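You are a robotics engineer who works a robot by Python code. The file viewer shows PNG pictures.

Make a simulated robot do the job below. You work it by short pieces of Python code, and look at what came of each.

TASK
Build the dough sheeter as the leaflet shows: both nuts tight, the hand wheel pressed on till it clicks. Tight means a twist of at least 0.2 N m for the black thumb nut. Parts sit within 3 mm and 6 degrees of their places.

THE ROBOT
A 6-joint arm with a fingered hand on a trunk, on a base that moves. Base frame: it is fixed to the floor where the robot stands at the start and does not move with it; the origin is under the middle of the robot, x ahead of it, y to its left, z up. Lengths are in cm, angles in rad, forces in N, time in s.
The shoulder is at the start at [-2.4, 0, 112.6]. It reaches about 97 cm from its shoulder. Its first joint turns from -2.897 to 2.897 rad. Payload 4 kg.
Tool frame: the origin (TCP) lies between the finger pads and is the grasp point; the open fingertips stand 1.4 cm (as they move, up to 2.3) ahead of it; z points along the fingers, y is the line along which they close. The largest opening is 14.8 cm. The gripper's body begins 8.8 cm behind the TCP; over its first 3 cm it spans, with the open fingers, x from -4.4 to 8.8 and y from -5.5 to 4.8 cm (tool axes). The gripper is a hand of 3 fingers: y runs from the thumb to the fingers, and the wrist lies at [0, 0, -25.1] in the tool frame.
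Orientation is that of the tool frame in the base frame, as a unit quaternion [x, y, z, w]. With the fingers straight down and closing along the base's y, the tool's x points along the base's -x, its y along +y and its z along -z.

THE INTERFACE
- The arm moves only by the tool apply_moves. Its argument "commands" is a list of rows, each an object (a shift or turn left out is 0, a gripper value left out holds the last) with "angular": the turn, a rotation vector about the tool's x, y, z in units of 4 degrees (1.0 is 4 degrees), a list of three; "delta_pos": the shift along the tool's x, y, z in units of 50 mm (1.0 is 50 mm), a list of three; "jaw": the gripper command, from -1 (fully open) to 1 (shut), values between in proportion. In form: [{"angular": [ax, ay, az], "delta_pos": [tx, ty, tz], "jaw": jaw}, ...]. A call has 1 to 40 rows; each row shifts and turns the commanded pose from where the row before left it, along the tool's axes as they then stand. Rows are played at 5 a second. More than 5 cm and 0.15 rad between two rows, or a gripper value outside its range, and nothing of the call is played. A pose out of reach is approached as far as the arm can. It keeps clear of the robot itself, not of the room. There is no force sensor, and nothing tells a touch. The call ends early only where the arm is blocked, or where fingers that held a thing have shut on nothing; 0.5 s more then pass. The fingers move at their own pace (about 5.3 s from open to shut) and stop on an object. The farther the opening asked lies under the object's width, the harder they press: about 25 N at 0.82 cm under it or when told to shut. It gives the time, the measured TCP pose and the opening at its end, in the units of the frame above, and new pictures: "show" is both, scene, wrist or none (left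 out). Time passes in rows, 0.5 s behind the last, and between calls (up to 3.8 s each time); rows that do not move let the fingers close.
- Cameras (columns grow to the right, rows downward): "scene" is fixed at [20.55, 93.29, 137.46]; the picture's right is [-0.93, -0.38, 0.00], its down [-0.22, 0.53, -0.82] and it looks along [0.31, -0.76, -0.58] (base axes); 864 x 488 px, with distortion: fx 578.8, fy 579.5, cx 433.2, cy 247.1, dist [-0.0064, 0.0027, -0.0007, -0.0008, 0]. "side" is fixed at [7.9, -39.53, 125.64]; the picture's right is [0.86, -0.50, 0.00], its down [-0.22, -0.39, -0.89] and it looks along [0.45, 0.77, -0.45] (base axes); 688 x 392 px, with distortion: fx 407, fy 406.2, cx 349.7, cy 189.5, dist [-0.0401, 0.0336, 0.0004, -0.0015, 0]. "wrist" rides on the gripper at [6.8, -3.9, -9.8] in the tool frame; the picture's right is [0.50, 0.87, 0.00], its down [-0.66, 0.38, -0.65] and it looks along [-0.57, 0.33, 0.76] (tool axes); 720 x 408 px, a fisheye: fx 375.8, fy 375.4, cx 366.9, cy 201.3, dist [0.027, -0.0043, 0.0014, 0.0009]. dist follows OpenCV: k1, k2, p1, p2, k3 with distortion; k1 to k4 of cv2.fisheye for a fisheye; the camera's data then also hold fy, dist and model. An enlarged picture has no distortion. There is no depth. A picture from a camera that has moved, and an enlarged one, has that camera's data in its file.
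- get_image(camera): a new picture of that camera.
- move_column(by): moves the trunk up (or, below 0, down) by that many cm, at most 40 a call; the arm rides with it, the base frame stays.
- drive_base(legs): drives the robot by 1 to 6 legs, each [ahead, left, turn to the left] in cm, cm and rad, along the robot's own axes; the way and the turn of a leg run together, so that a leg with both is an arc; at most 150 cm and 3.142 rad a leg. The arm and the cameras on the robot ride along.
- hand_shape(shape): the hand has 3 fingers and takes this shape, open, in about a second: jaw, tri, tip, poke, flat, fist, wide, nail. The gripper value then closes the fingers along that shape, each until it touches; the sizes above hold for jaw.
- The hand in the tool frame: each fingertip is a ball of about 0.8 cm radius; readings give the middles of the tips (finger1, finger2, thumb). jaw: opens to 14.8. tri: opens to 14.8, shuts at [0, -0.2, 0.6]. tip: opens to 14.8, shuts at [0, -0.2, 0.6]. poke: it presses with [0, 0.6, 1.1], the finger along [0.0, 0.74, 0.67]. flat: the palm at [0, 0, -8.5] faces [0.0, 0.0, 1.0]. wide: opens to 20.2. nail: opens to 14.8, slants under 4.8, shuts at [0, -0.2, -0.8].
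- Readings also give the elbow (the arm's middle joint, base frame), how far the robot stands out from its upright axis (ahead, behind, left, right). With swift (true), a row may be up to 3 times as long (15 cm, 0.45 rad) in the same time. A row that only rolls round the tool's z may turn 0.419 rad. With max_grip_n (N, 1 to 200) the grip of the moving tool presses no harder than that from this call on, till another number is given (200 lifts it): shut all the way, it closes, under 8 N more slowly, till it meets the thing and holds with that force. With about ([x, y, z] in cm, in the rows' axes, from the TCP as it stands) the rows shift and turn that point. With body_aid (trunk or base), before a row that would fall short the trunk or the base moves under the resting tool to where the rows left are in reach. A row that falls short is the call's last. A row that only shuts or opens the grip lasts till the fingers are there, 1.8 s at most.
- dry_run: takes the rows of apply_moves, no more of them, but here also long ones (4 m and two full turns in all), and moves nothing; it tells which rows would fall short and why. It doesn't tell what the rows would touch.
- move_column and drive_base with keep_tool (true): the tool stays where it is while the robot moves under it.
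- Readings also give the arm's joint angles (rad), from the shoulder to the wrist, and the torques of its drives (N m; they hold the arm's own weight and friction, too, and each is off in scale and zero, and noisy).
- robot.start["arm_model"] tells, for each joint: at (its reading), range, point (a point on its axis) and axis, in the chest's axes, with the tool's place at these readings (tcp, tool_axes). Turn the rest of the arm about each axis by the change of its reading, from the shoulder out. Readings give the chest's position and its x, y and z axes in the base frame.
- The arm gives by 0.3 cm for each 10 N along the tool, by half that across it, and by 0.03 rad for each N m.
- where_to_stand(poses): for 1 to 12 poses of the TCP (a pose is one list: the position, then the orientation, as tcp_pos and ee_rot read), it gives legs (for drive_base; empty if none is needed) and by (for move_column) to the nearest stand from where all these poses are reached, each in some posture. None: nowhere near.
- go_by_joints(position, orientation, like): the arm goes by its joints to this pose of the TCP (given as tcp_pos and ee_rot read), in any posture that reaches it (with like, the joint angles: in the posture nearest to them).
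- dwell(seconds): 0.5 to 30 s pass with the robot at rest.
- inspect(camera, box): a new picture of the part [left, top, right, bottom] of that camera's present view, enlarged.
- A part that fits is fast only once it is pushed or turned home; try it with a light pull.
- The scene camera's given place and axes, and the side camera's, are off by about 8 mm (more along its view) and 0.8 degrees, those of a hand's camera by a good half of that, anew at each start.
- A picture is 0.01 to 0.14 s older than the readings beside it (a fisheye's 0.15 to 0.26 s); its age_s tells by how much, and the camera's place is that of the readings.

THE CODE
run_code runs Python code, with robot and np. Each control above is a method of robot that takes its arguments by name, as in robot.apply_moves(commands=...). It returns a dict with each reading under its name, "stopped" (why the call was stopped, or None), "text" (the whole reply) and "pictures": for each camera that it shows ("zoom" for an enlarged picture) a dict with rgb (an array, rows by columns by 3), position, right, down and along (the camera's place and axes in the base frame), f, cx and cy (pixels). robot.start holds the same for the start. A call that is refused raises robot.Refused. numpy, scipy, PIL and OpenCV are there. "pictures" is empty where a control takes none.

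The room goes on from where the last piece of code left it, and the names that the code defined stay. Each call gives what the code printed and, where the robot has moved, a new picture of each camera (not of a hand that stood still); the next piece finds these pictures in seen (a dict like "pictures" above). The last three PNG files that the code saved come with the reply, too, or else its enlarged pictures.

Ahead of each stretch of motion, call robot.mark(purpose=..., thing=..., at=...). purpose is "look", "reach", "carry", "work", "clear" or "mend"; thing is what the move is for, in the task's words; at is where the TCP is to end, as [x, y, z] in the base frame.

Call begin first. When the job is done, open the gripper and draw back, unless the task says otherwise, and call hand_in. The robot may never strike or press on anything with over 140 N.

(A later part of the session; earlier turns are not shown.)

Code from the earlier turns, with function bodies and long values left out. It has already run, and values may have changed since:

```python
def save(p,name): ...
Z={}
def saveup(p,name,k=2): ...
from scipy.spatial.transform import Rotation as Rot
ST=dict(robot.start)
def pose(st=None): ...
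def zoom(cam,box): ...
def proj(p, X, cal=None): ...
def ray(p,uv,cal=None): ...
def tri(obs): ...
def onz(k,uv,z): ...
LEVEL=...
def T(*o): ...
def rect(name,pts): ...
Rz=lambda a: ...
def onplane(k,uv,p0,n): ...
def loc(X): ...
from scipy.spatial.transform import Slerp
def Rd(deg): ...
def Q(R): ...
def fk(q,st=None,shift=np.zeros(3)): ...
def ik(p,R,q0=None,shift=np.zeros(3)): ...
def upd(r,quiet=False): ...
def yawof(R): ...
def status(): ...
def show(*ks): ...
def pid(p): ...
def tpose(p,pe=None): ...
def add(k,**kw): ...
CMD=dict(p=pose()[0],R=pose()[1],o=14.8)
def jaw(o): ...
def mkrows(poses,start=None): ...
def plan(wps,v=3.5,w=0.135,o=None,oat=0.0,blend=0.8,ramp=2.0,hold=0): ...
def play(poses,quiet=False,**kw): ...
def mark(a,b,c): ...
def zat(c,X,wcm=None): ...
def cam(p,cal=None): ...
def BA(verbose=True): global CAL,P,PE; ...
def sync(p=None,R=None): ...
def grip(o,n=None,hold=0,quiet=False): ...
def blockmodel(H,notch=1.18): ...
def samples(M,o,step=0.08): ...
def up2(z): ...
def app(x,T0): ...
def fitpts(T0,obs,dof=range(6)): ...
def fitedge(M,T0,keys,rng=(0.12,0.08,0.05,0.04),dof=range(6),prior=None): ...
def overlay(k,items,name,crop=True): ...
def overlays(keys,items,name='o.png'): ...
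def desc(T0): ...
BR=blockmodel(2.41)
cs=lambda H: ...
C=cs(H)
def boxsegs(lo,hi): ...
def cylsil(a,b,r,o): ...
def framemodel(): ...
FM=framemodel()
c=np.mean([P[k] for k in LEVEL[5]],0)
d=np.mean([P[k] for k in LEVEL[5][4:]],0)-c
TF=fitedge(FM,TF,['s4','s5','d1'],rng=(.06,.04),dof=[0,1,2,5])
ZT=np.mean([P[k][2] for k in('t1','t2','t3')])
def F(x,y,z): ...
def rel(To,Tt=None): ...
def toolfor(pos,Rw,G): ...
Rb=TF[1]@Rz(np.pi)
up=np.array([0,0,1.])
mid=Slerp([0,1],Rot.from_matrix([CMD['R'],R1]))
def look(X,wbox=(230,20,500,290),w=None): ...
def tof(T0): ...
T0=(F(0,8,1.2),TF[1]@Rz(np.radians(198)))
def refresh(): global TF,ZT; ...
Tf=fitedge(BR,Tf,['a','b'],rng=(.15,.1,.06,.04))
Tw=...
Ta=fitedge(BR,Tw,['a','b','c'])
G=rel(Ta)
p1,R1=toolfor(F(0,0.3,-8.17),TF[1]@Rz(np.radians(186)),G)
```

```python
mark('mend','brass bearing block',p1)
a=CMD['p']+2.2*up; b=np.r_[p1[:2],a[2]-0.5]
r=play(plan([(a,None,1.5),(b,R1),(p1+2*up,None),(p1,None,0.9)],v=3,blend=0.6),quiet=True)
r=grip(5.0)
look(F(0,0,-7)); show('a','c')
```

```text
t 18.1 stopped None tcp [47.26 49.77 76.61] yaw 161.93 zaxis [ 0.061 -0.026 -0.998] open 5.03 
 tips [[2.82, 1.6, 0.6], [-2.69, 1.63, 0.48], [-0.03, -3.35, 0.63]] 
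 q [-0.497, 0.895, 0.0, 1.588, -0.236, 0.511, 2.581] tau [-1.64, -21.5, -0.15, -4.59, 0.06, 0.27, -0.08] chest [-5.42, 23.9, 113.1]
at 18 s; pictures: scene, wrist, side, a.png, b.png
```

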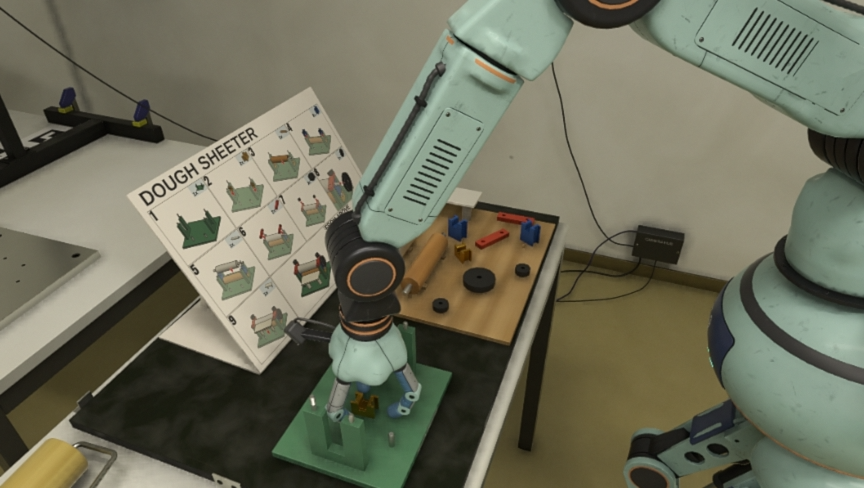

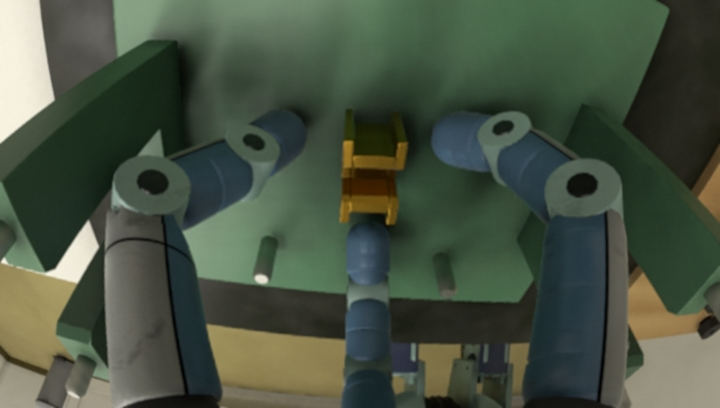

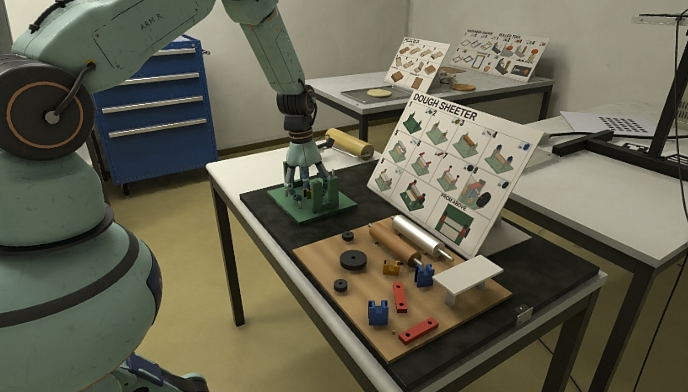

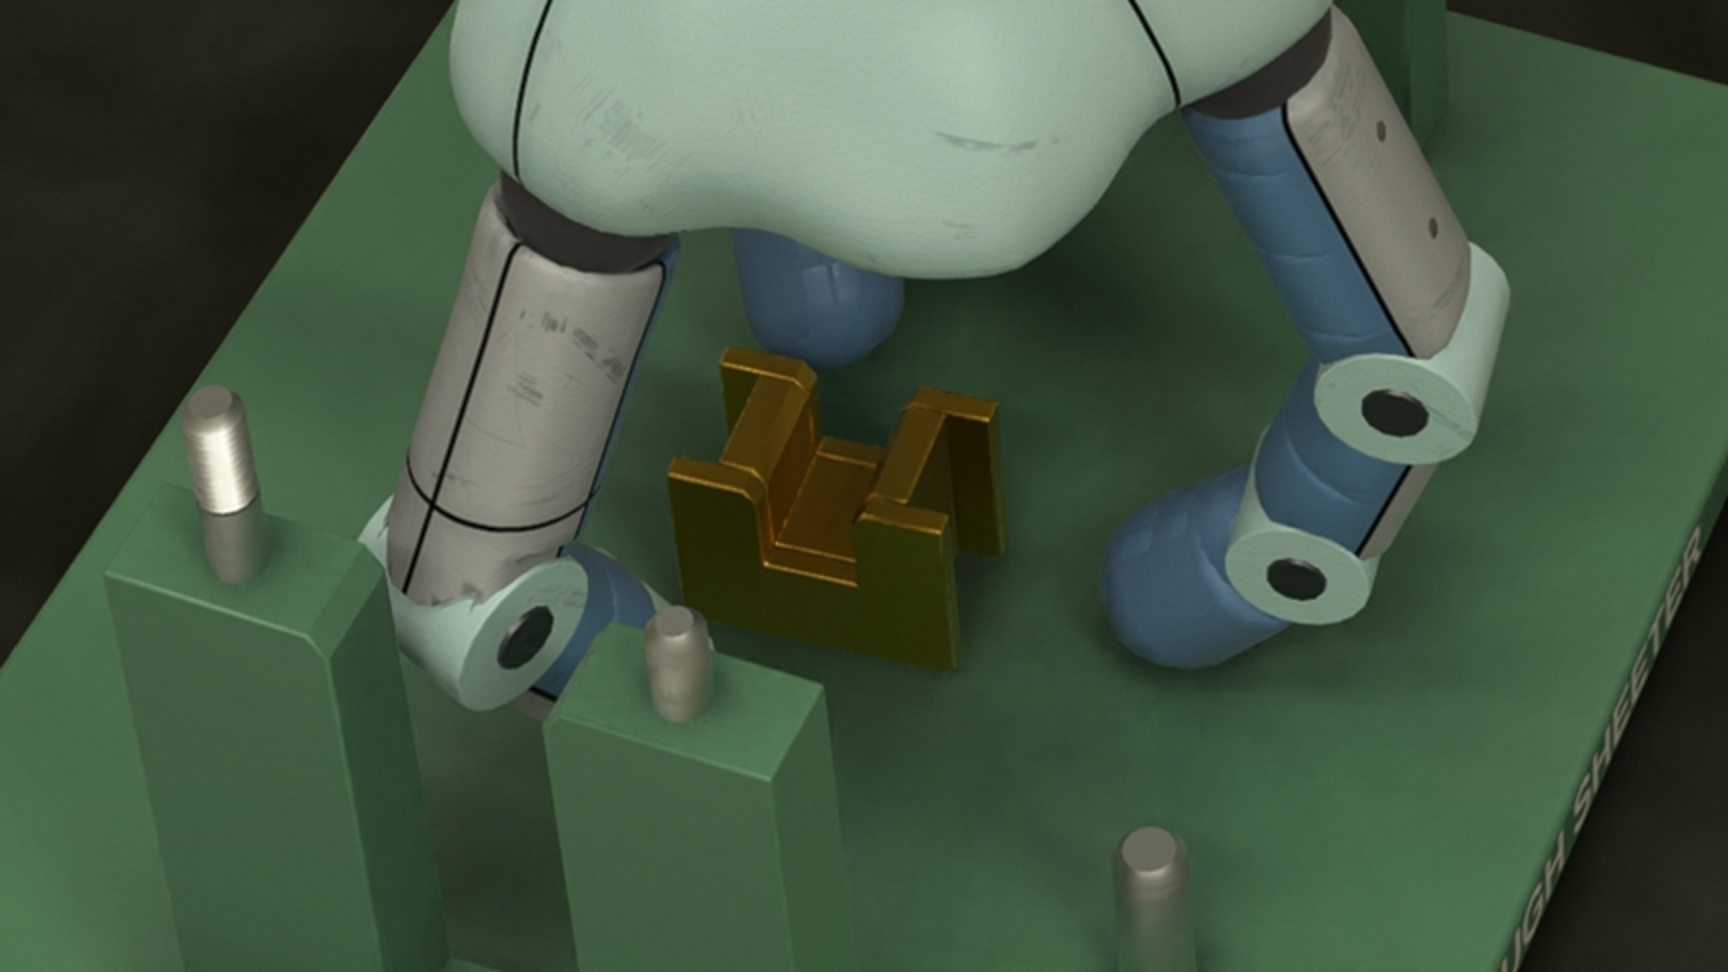

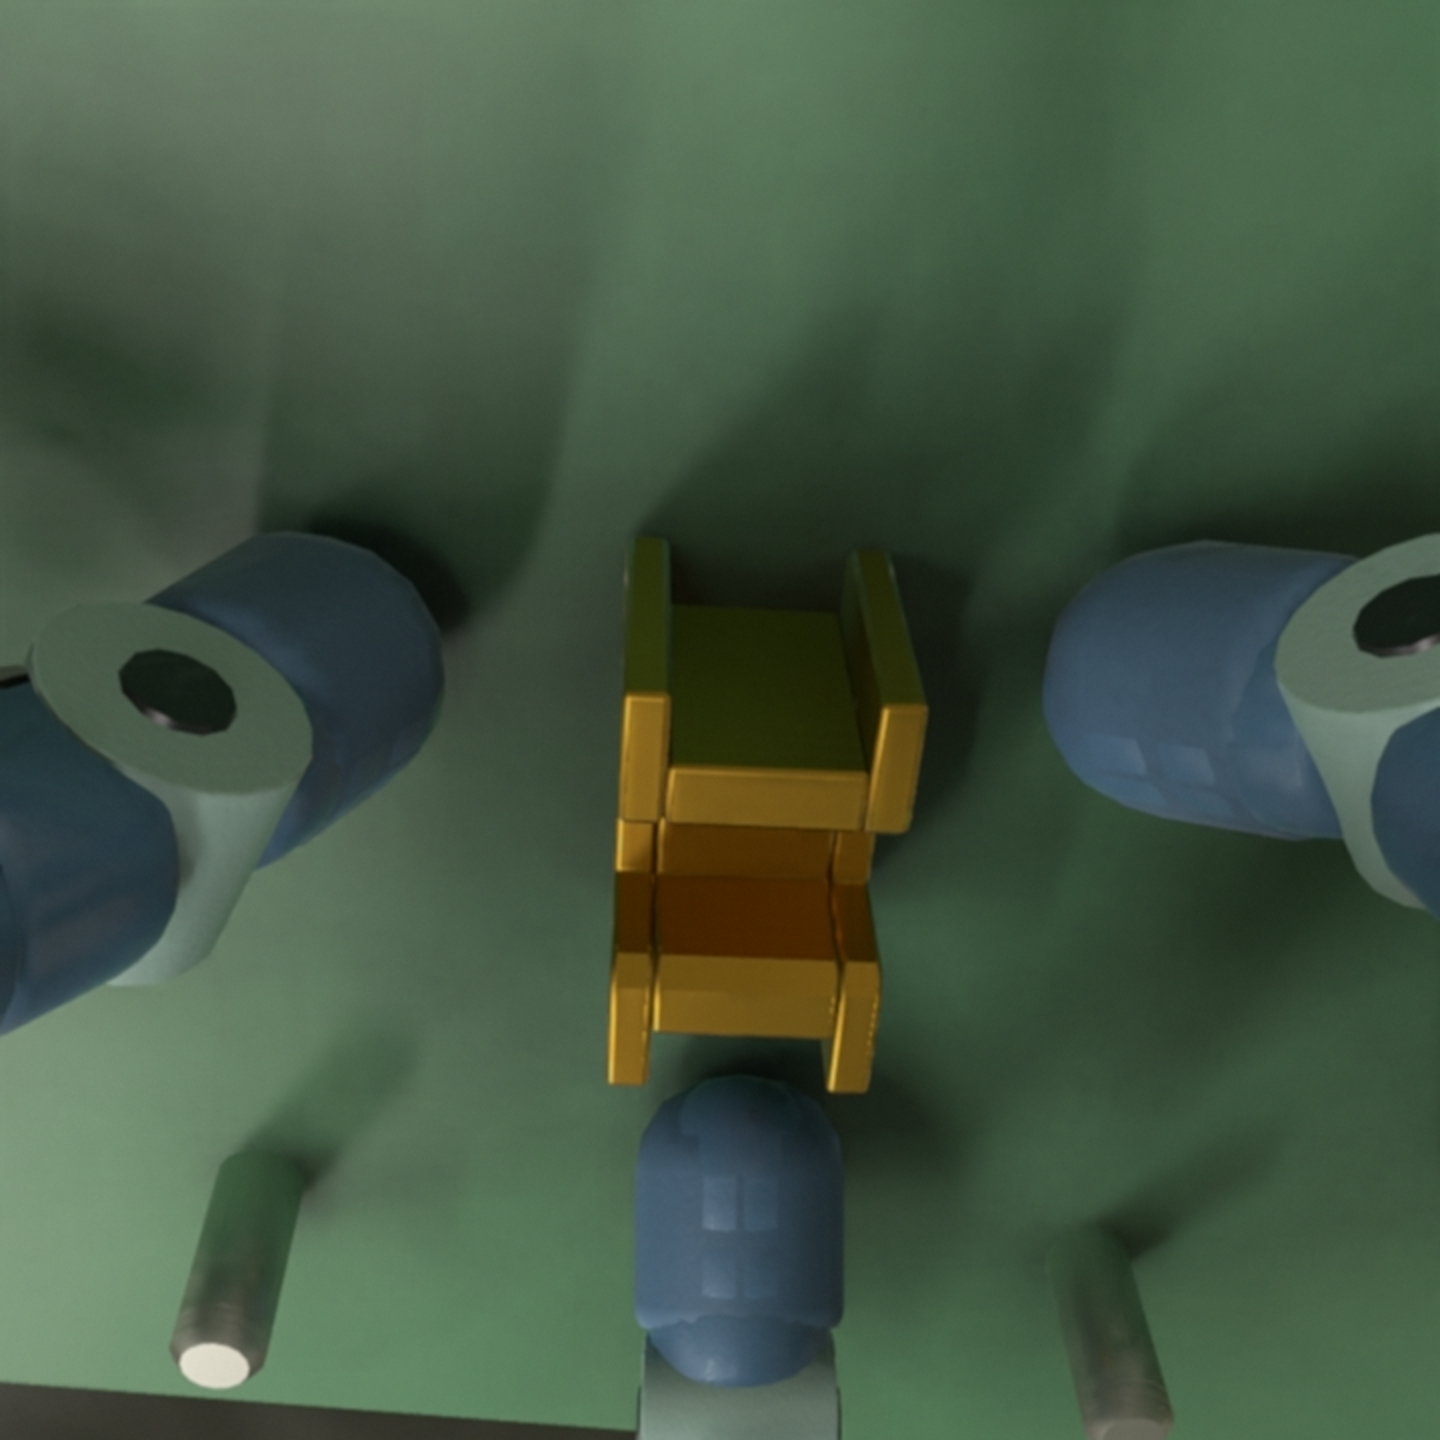

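```python
p,R=Z['dh1']['pose']
for uv in [(337,212),(449,340)]: print('thumb joint',(onplane('dh1',uv,p-0.9*R[:,0],R[:,0])-p)@R)
T0=(F(0,.3,-8.22),TF[1]@Rz(np.radians(186)))
Tf=fitpts(T0,[('a',C['a'],(947,519)),('a',C['c'],(724,346)),('a',C['d'],(999,402)),('a',C['a0'],(955,670))],dof=[0,1,5]); Tf=fitedge(BR,Tf,['a'],rng=(.06,.04),dof=[0,1,5]); print('scene',desc(Tf))
Tw=fitpts(Tf,[('c',C['a'],(609,1085)),('c',C['b'],(623,692)),('c',C['c'],(929,706)),('c',C['d'],(868,1093)),('c',C['b0'],(632,536)),('c',C['c0'],(888,549))]); print('wrist',desc(Tw))
Z['w13']=Z['c']; print(proj(Z['c'],P['dowL']),(214,1365))
n=Tf[1][:,1]
for uv in [(767,565),(857,583),(762,497),(747,481),(862,507)]: print((onplane('a',uv,Tf[0]-0.93*n,n)-Tf[0])@Tf[1])
psi=desc(Tf)[1][2]; g=Tf[0]+0.68*Rd(psi)[:,1]+[0,0,1.82+0.58]
mark('mend','brass bearing block',g)
r=play(plan([(g,Rd(psi))],o=3.6,oat=0.6,hold=2))
look(g); Tw=fitedge(BR,Tf,['c'],rng=(.25,.2,.12,.08,.05),dof=[0,1,5]); print(desc(rel(Tw,pose()))); overlay('c',[(BR,Tw)],'a.png',crop=False)
```

```text
thumb joint [-0.9   -5.856 -4.413]
thumb joint [-0.9   -4.118 -1.548]
 pt rms 4.19
 edge n [379] med 0.94
scene (array([47.848, 49.879, 75.038]), array([   0.  ,    0.  , -172.46]))
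 pt rms 1.38
wrist (array([47.897, 49.875, 74.987]), array([   0.49,   -0.93, -172.02]))
[ 219.8   1368.698] (214, 1365)
[-0.506 -0.93   1.185]
[ 0.543 -0.93   1.217]
[-0.471 -0.93   2.327]
[-0.627 -0.93   2.542]
[ 0.696 -0.93   2.526]
t 20.2 stopped None tcp [47.96 49.23 77.34] yaw -172.55 zaxis [-0.004  0.002 -1.   ] open 3.48 
 tips [[2.17, 1.3, 0.57], [-2.18, 1.19, 0.6], [0.01, -2.64, 0.63]] 
 q [-0.459, 0.902, 0.0, 1.527, -0.098, 0.599, 1.974] tau [-1.21, -22.88, -0.19, -5.19, 0.05, 0.04, -0.05] chest [-5.42, 23.9, 113.1]
 rows 8 err [ 0.023  0.025 -0.098] [ 0.099  0.236 -0.087]
 edge n [329] med 0.69
(array([ 0.085, -0.717,  2.303]), array([-179.87,   -0.22,  179.93]))
at 20 s; pictures: scene, wrist, side, a.png
```

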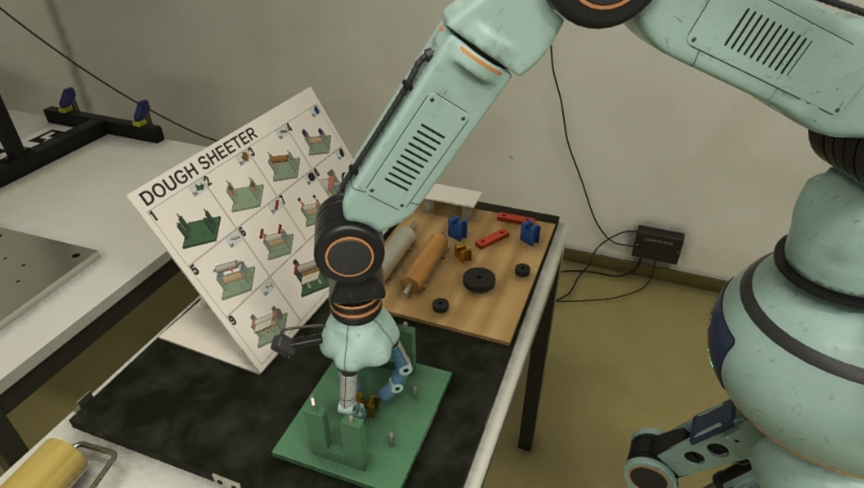

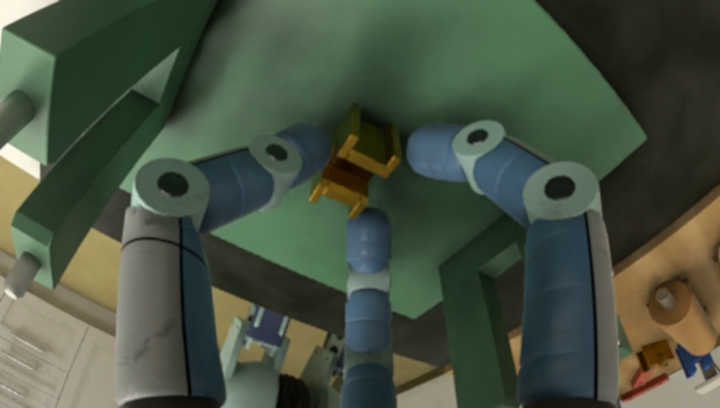

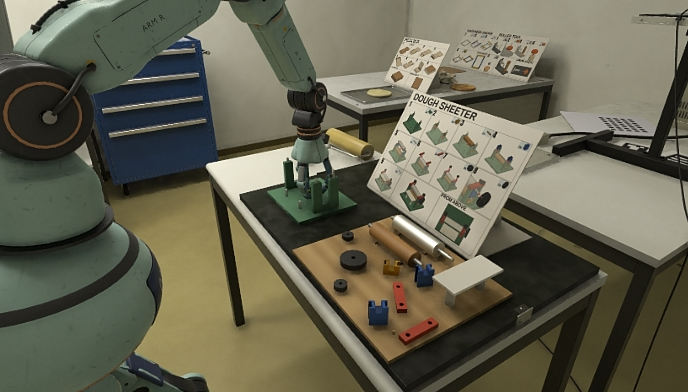

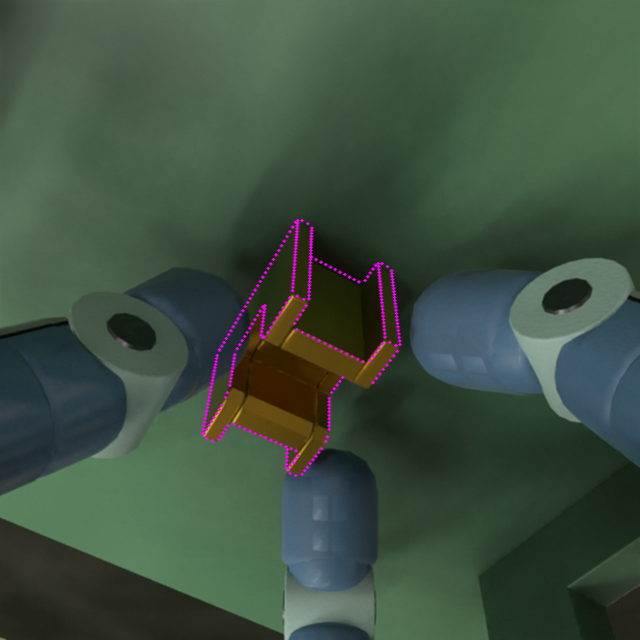

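```python
r=grip(2.4,10,hold=3)
look(g); Tw=fitedge(BR,Tw,['c'],rng=(.25,.2,.12,.08,.05)); print(desc(rel(Tw,pose()))); show('a','c'); overlay('c',[(BR,Tw)],'c.png')
```

```text
t 21.7 stopped None tcp [47.96 49.24 77.36] yaw -172.55 zaxis [-0.004  0.002 -1.   ] open 2.33 
 tips [[1.82, 1.02, 0.71], [-1.69, 0.98, 0.56], [0.0, -2.14, 0.63]] 
 q [-0.459, 0.902, 0.0, 1.527, -0.098, 0.599, 1.974] tau [-1.22, -22.39, 0.32, -5.3, -0.04, 0.0, -0.07] chest [-5.42, 23.9, 113.1]
 edge n [340] med 0.71
(array([-0.146, -0.615,  2.482]), array([-179.28,    0.89, -176.4 ]))
at 22 s; pictures: scene, wrist, side, a.png, b.png, c.png
```

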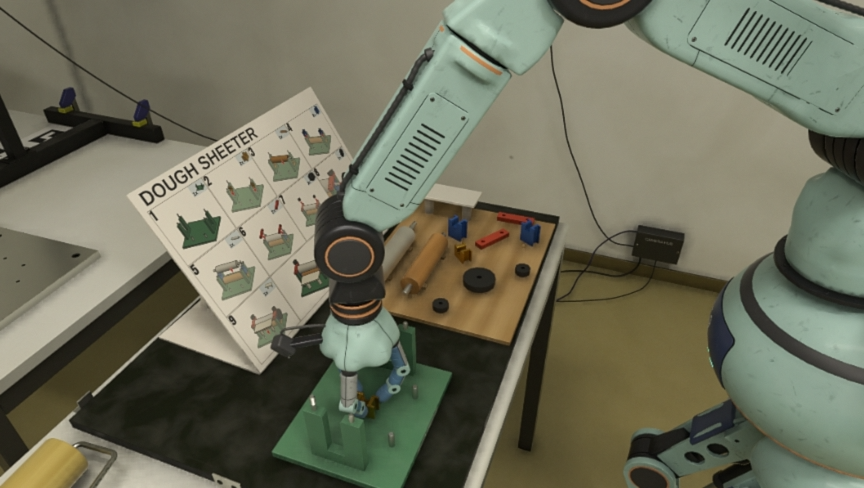

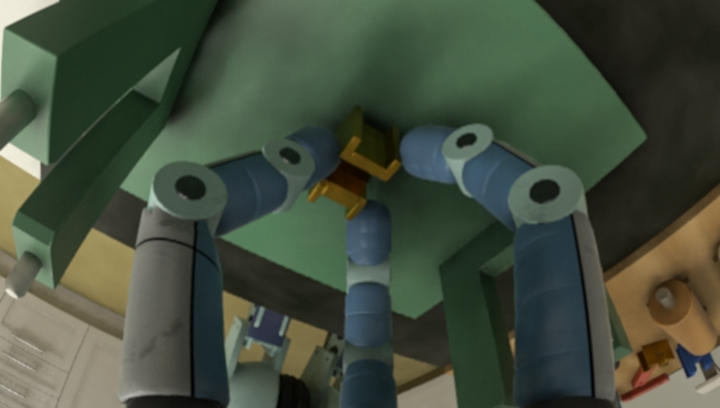

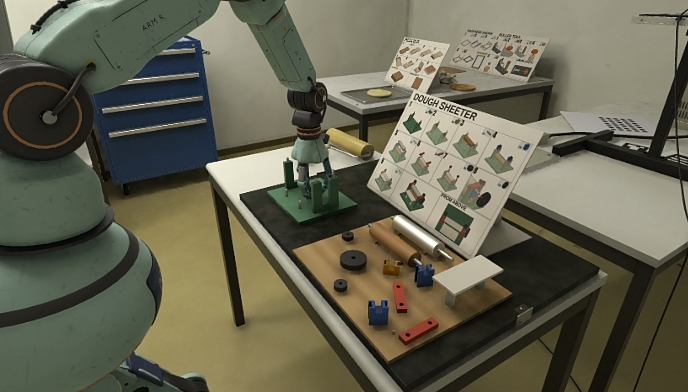

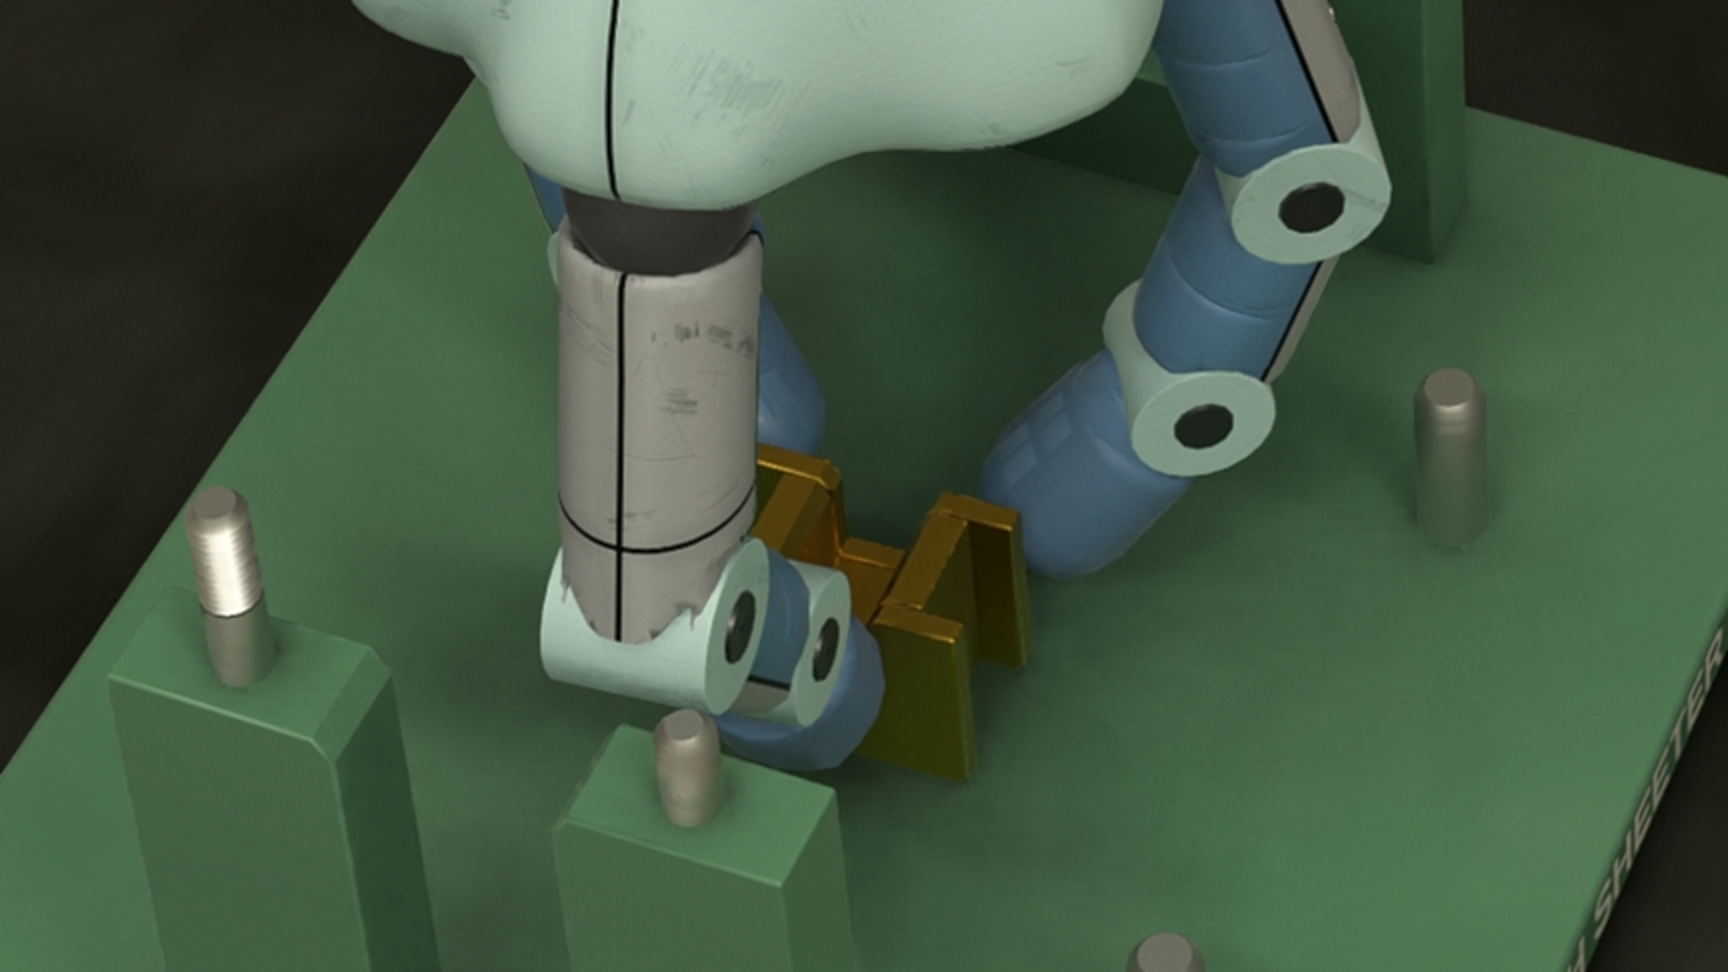

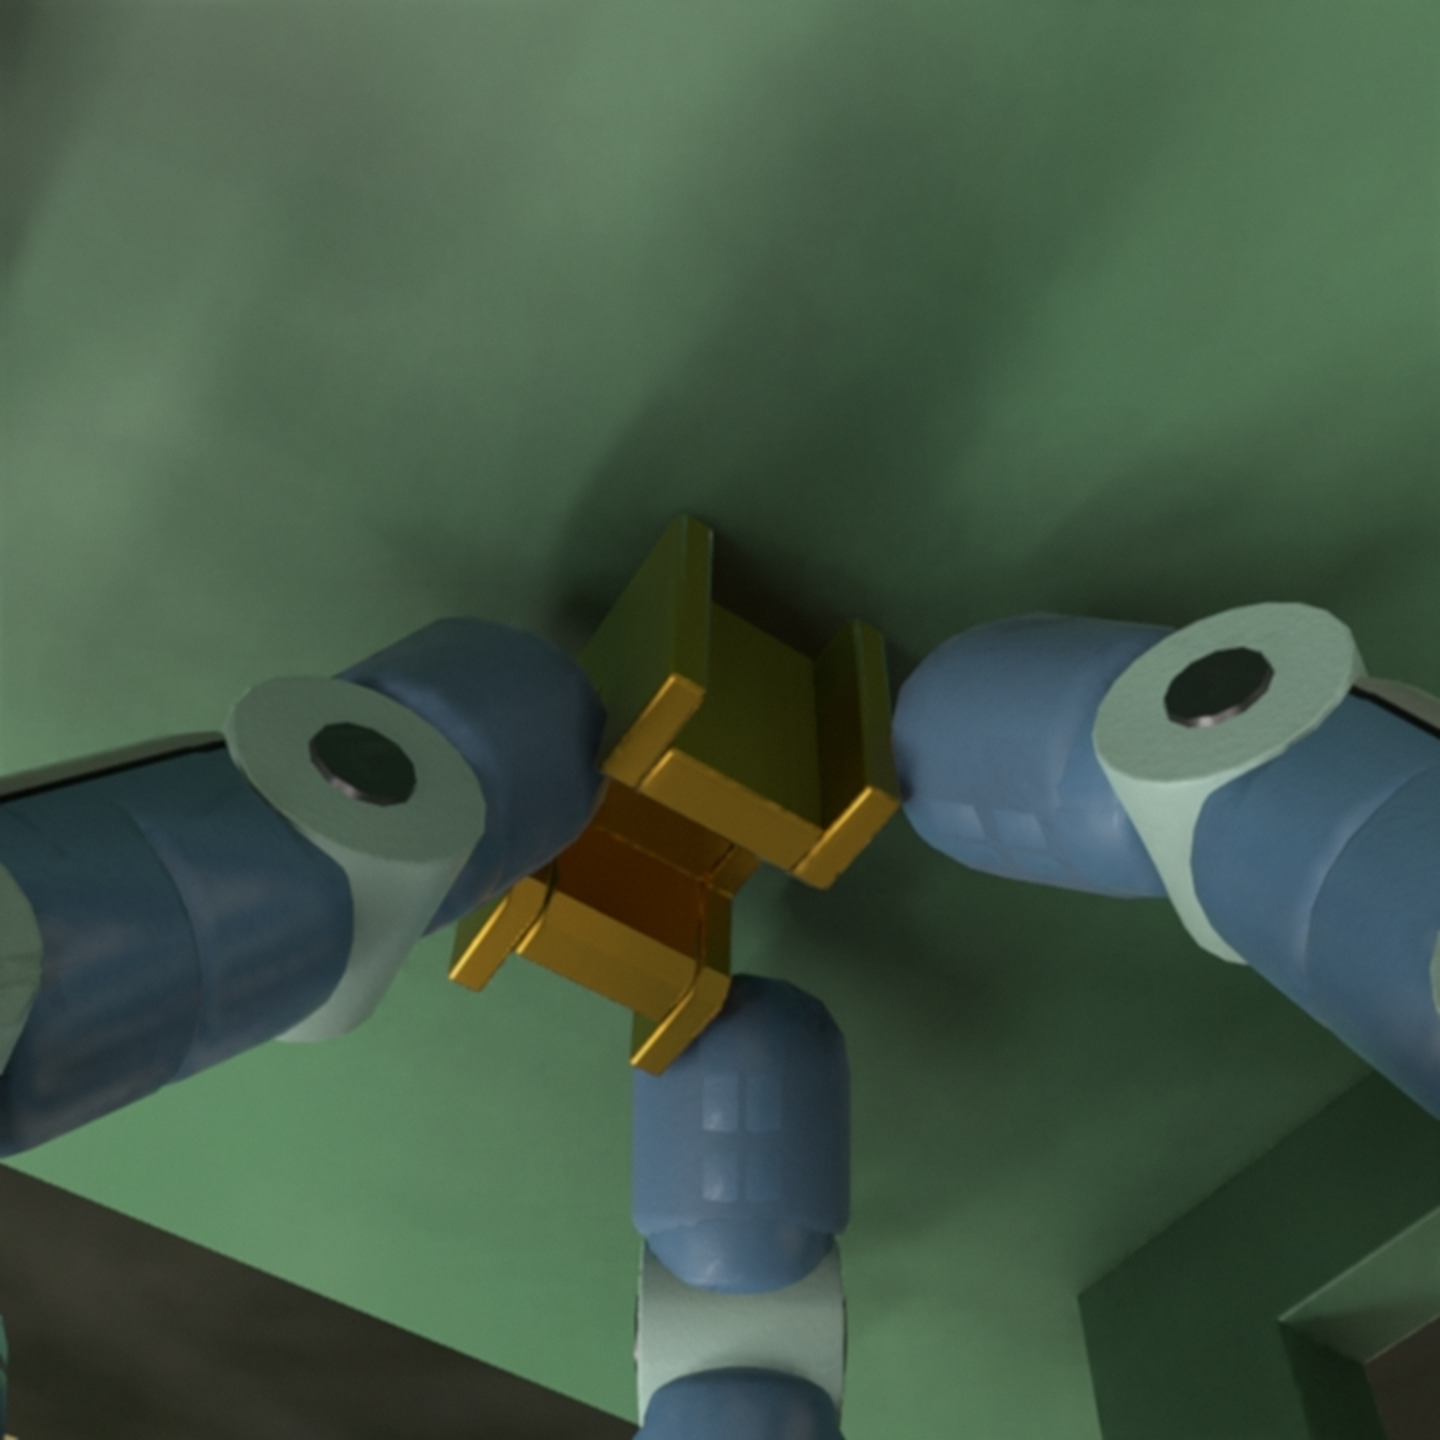

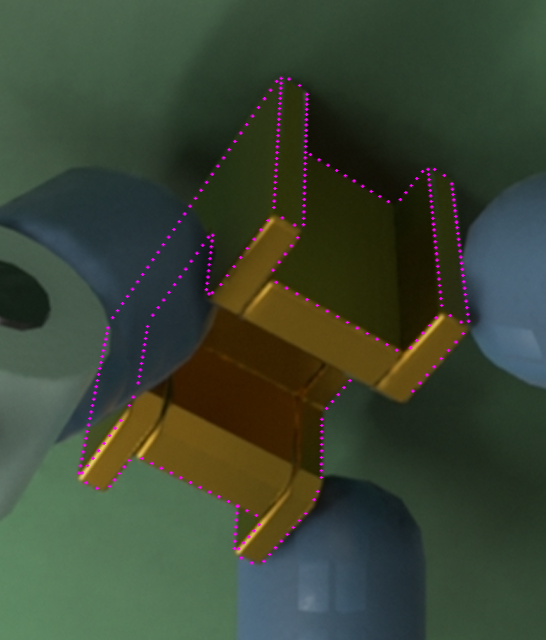

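```python
r=grip(2.08,10,hold=3)
look(g); Tw=fitedge(BR,Tw,['c'],rng=(.25,.2,.12,.08,.05)); G=rel(Tw,pose()); print(desc(G)); print('tips in block',(np.array(ST['fingertips'])-G[0])@G[1]); show('a'); overlay('c',[(BR,Tw)],'c.png',crop=False)
```

```text
t 23.2 stopped None tcp [47.96 49.24 77.35] yaw -172.55 zaxis [-0.004  0.002 -1.   ] open 2.21 
 tips [[1.49, 0.87, 0.61], [-1.41, 0.73, 0.53], [-0.02, -1.96, 0.6]] 
 q [-0.459, 0.902, 0.0, 1.527, -0.098, 0.599, 1.974] tau [-1.45, -22.76, 0.25, -5.38, 0.02, -0.01, -0.05] chest [-5.42, 23.9, 113.1]
 edge n [298] med 0.65
(array([-0.278, -0.674,  2.42 ]), array([-176.87,    0.74, -170.89]))
tips in block [[-1.967  1.343  1.765]
 [ 0.92   1.666  1.79 ]
 [-0.028 -1.209  1.89 ]]
at 23 s; pictures: scene, wrist, side, a.png, c.png
```

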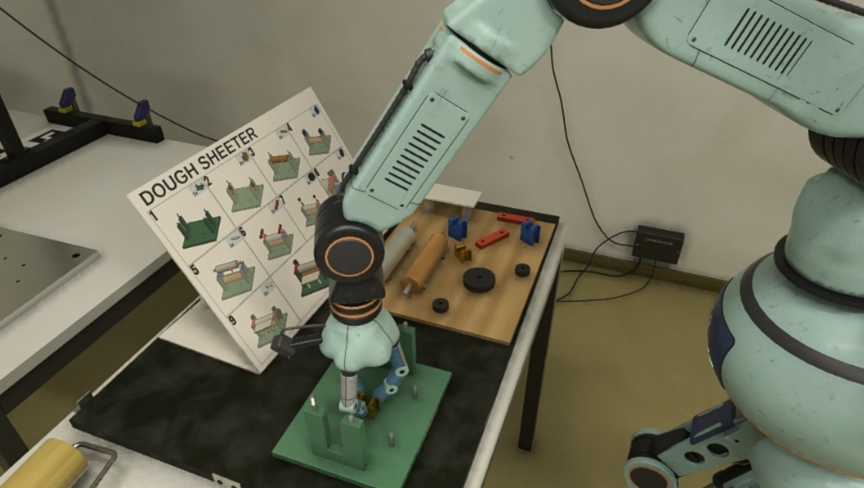

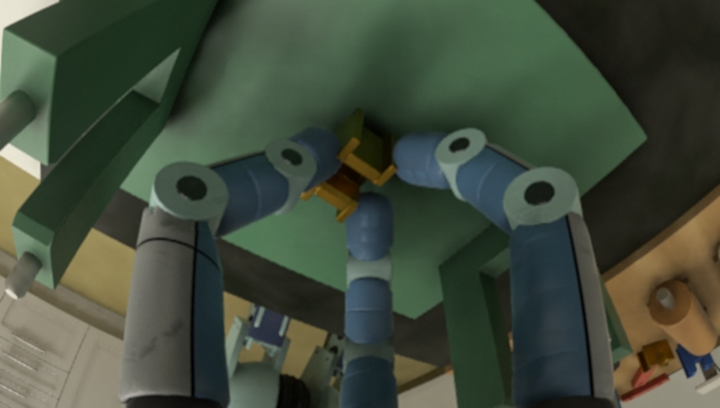

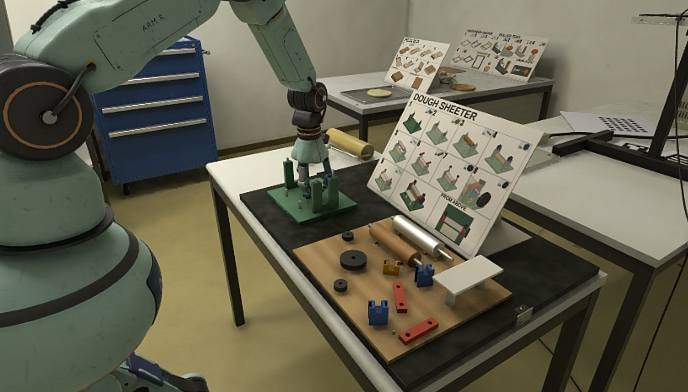

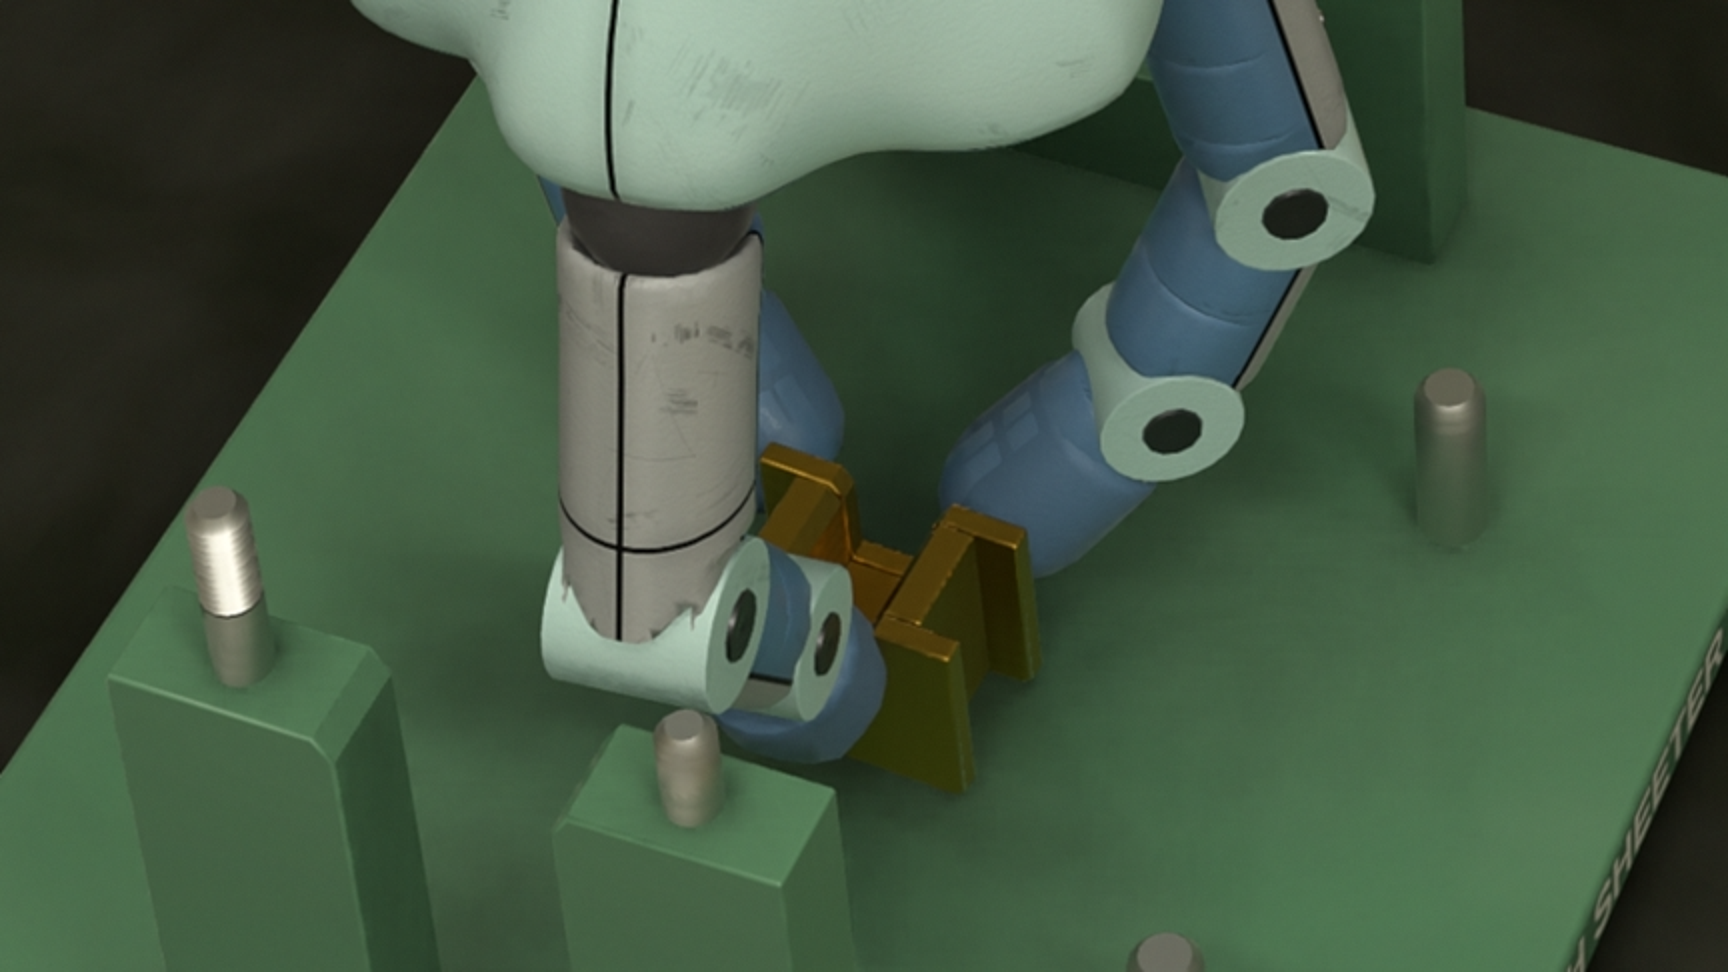

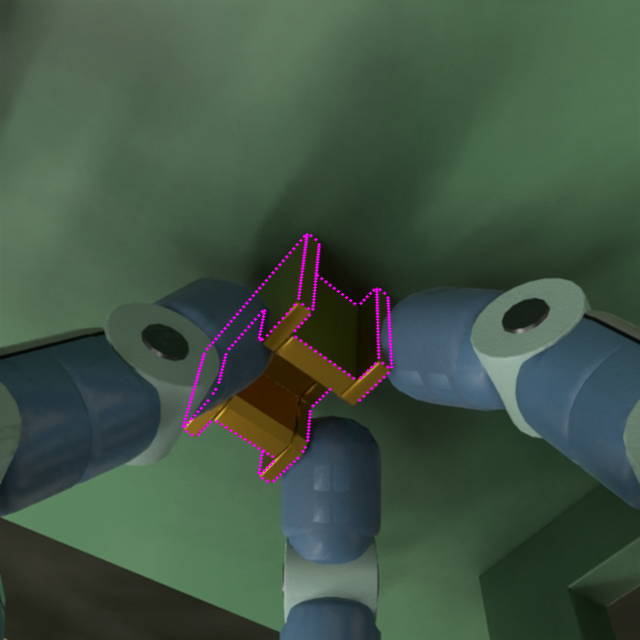

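```python
r=upd(robot.dwell(seconds=1.0))
look(g); Tw=fitedge(BR,Tw,['c'],rng=(.25,.2,.12,.08,.05)); G=rel(Tw,pose()); print(desc(G)); print('tips in block',(np.array(ST['fingertips'])-G[0])@G[1]); overlay('c',[(BR,Tw)],'c.png',crop=False)
```

```text
t 24.2 stopped None tcp [47.96 49.24 77.35] yaw -172.55 zaxis [-0.004  0.002 -1.   ] open 2.2 
 tips [[1.53, 1.0, 0.56], [-1.41, 0.73, 0.53], [-0.02, -1.96, 0.6]] 
 q [-0.459, 0.902, 0.0, 1.527, -0.098, 0.599, 1.974] tau [-1.3, -22.29, -0.26, -5.43, -0.08, -0.02, -0.04] chest [-5.42, 23.9, 113.1]
 edge n [296] med 0.62
(array([-0.242, -0.673,  2.438]), array([-177.74,    0.8 , -172.12]))
tips in block [[-1.958  1.488  1.848]
 [ 0.992  1.623  1.832]
 [-0.018 -1.232  1.889]]
at 24 s; pictures: scene, wrist, side, c.png
```

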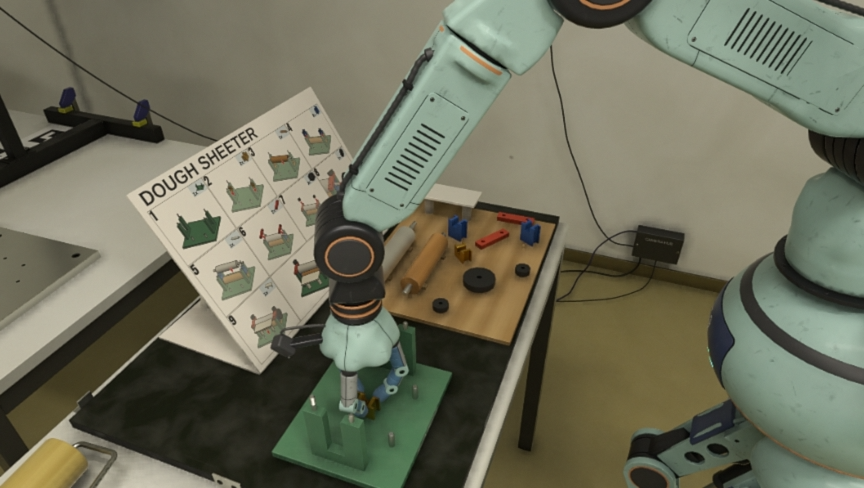

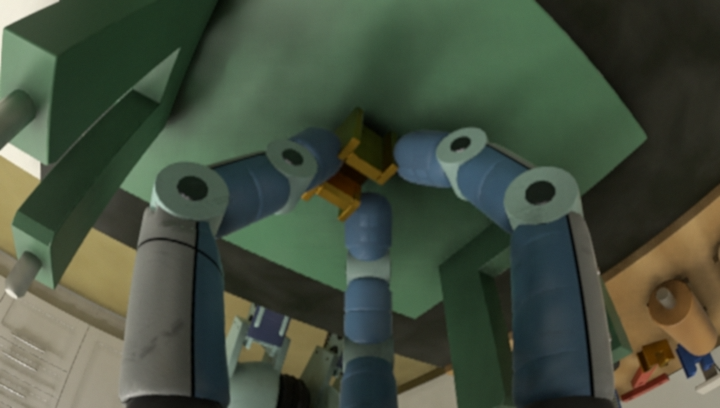

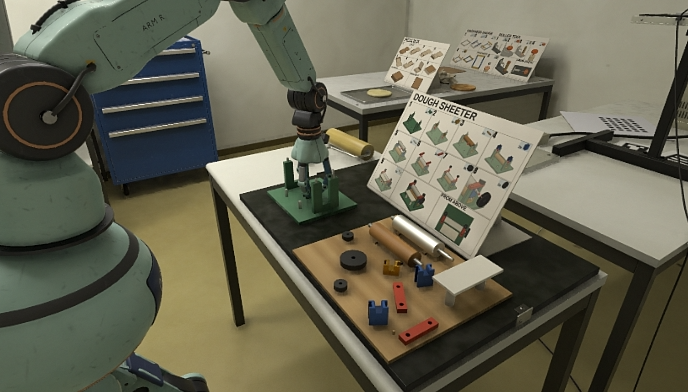

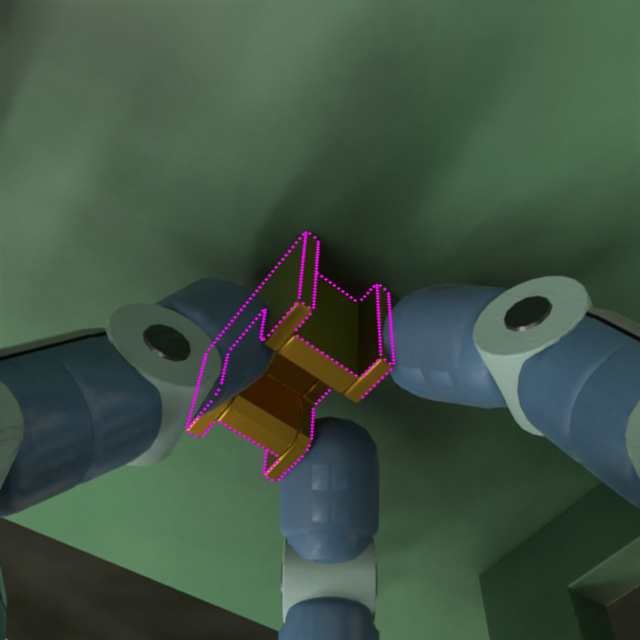

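```python
Rb=TF[1]@Rz(np.pi)
p1,R1=toolfor(F(0,8,0.6),Rb,G); print(p1,yawof(R1))
mark('carry','brass bearing block',p1)
a=np.r_[CMD['p'][:2],p1[2]+1.8]
r=play(plan([(CMD['p']+1.5*up,None,1.5),(a,None),(p1+2.3*up,R1),(p1,None,1.2)],v=3,blend=0.6,hold=3))
def held(M,G,X=None,keys=('a','b','c'),rng=(.25,.2,.12,.08,.05)):
    p,R=pose(); T0=(p+R@G[0],R@G[1]); look(T0[0] if X is None else X)
    Tw=fitedge(M,T0,['c'],rng=rng); print('wrist',desc(tof(Tw)),'in hand',desc(rel(Tw,pose())))
    Tf=fitedge(M,Tw,['a','b'],rng=rng); print('fixed',desc(tof(Tf)))
    Tfr=fitedge(FM,TF,['c'],rng=(.2,.12,.08,.05),dof=[0,1,2],prior=[.1,.1,.1,1,1,1]); print('frame seen by wrist, shift',(Tfr[0]-TF[0])@TF[1])
    overlays(['a','b'],[(M,Tf)],'a.png'); overlay('c',[(M,Tw),(FM,Tfr)],'b.png',crop=False)
    return Tw,Tf,Tfr
Tw,Tf,Tfr=held(BR,G)
```

```text
[47.691 56.794 86.274] -169.5410585265273
t 27.5 stopped None tcp [47.73 56.76 86.54] yaw -169.58 zaxis [ 0.014  0.043 -0.999] open 2.14 
 tips [[1.53, 1.0, 0.56], [-1.36, 0.89, 0.49], [-0.02, -1.96, 0.6]] 
 q [-0.572, 0.785, 0.0, 1.45, -0.061, 0.759, 1.993] tau [-1.63, -23.16, -0.09, -6.61, 0.07, 0.04, -0.05] chest [-5.41, 23.91, 113.1]
 rows 14 err [ 0.039 -0.034  0.266] [ 0.194 -0.112 -0.04 ]
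 edge n [290] med 0.72
wrist (array([0.14 , 7.997, 0.809]), array([ -0.81,   2.99, 179.86])) in hand (array([-0.143, -0.681,  2.5  ]), array([-178.35,   -2.07, -172.15]))
 edge n [302, 265] med 0.82
fixed (array([0.203, 7.906, 0.681]), array([  -0.93,    5.01, -179.19]))
 edge n [547] med 0.51
frame seen by wrist, shift [0.067 0.095 0.193]
at 27 s; pictures: scene, wrist, side, a.png, b.png
```

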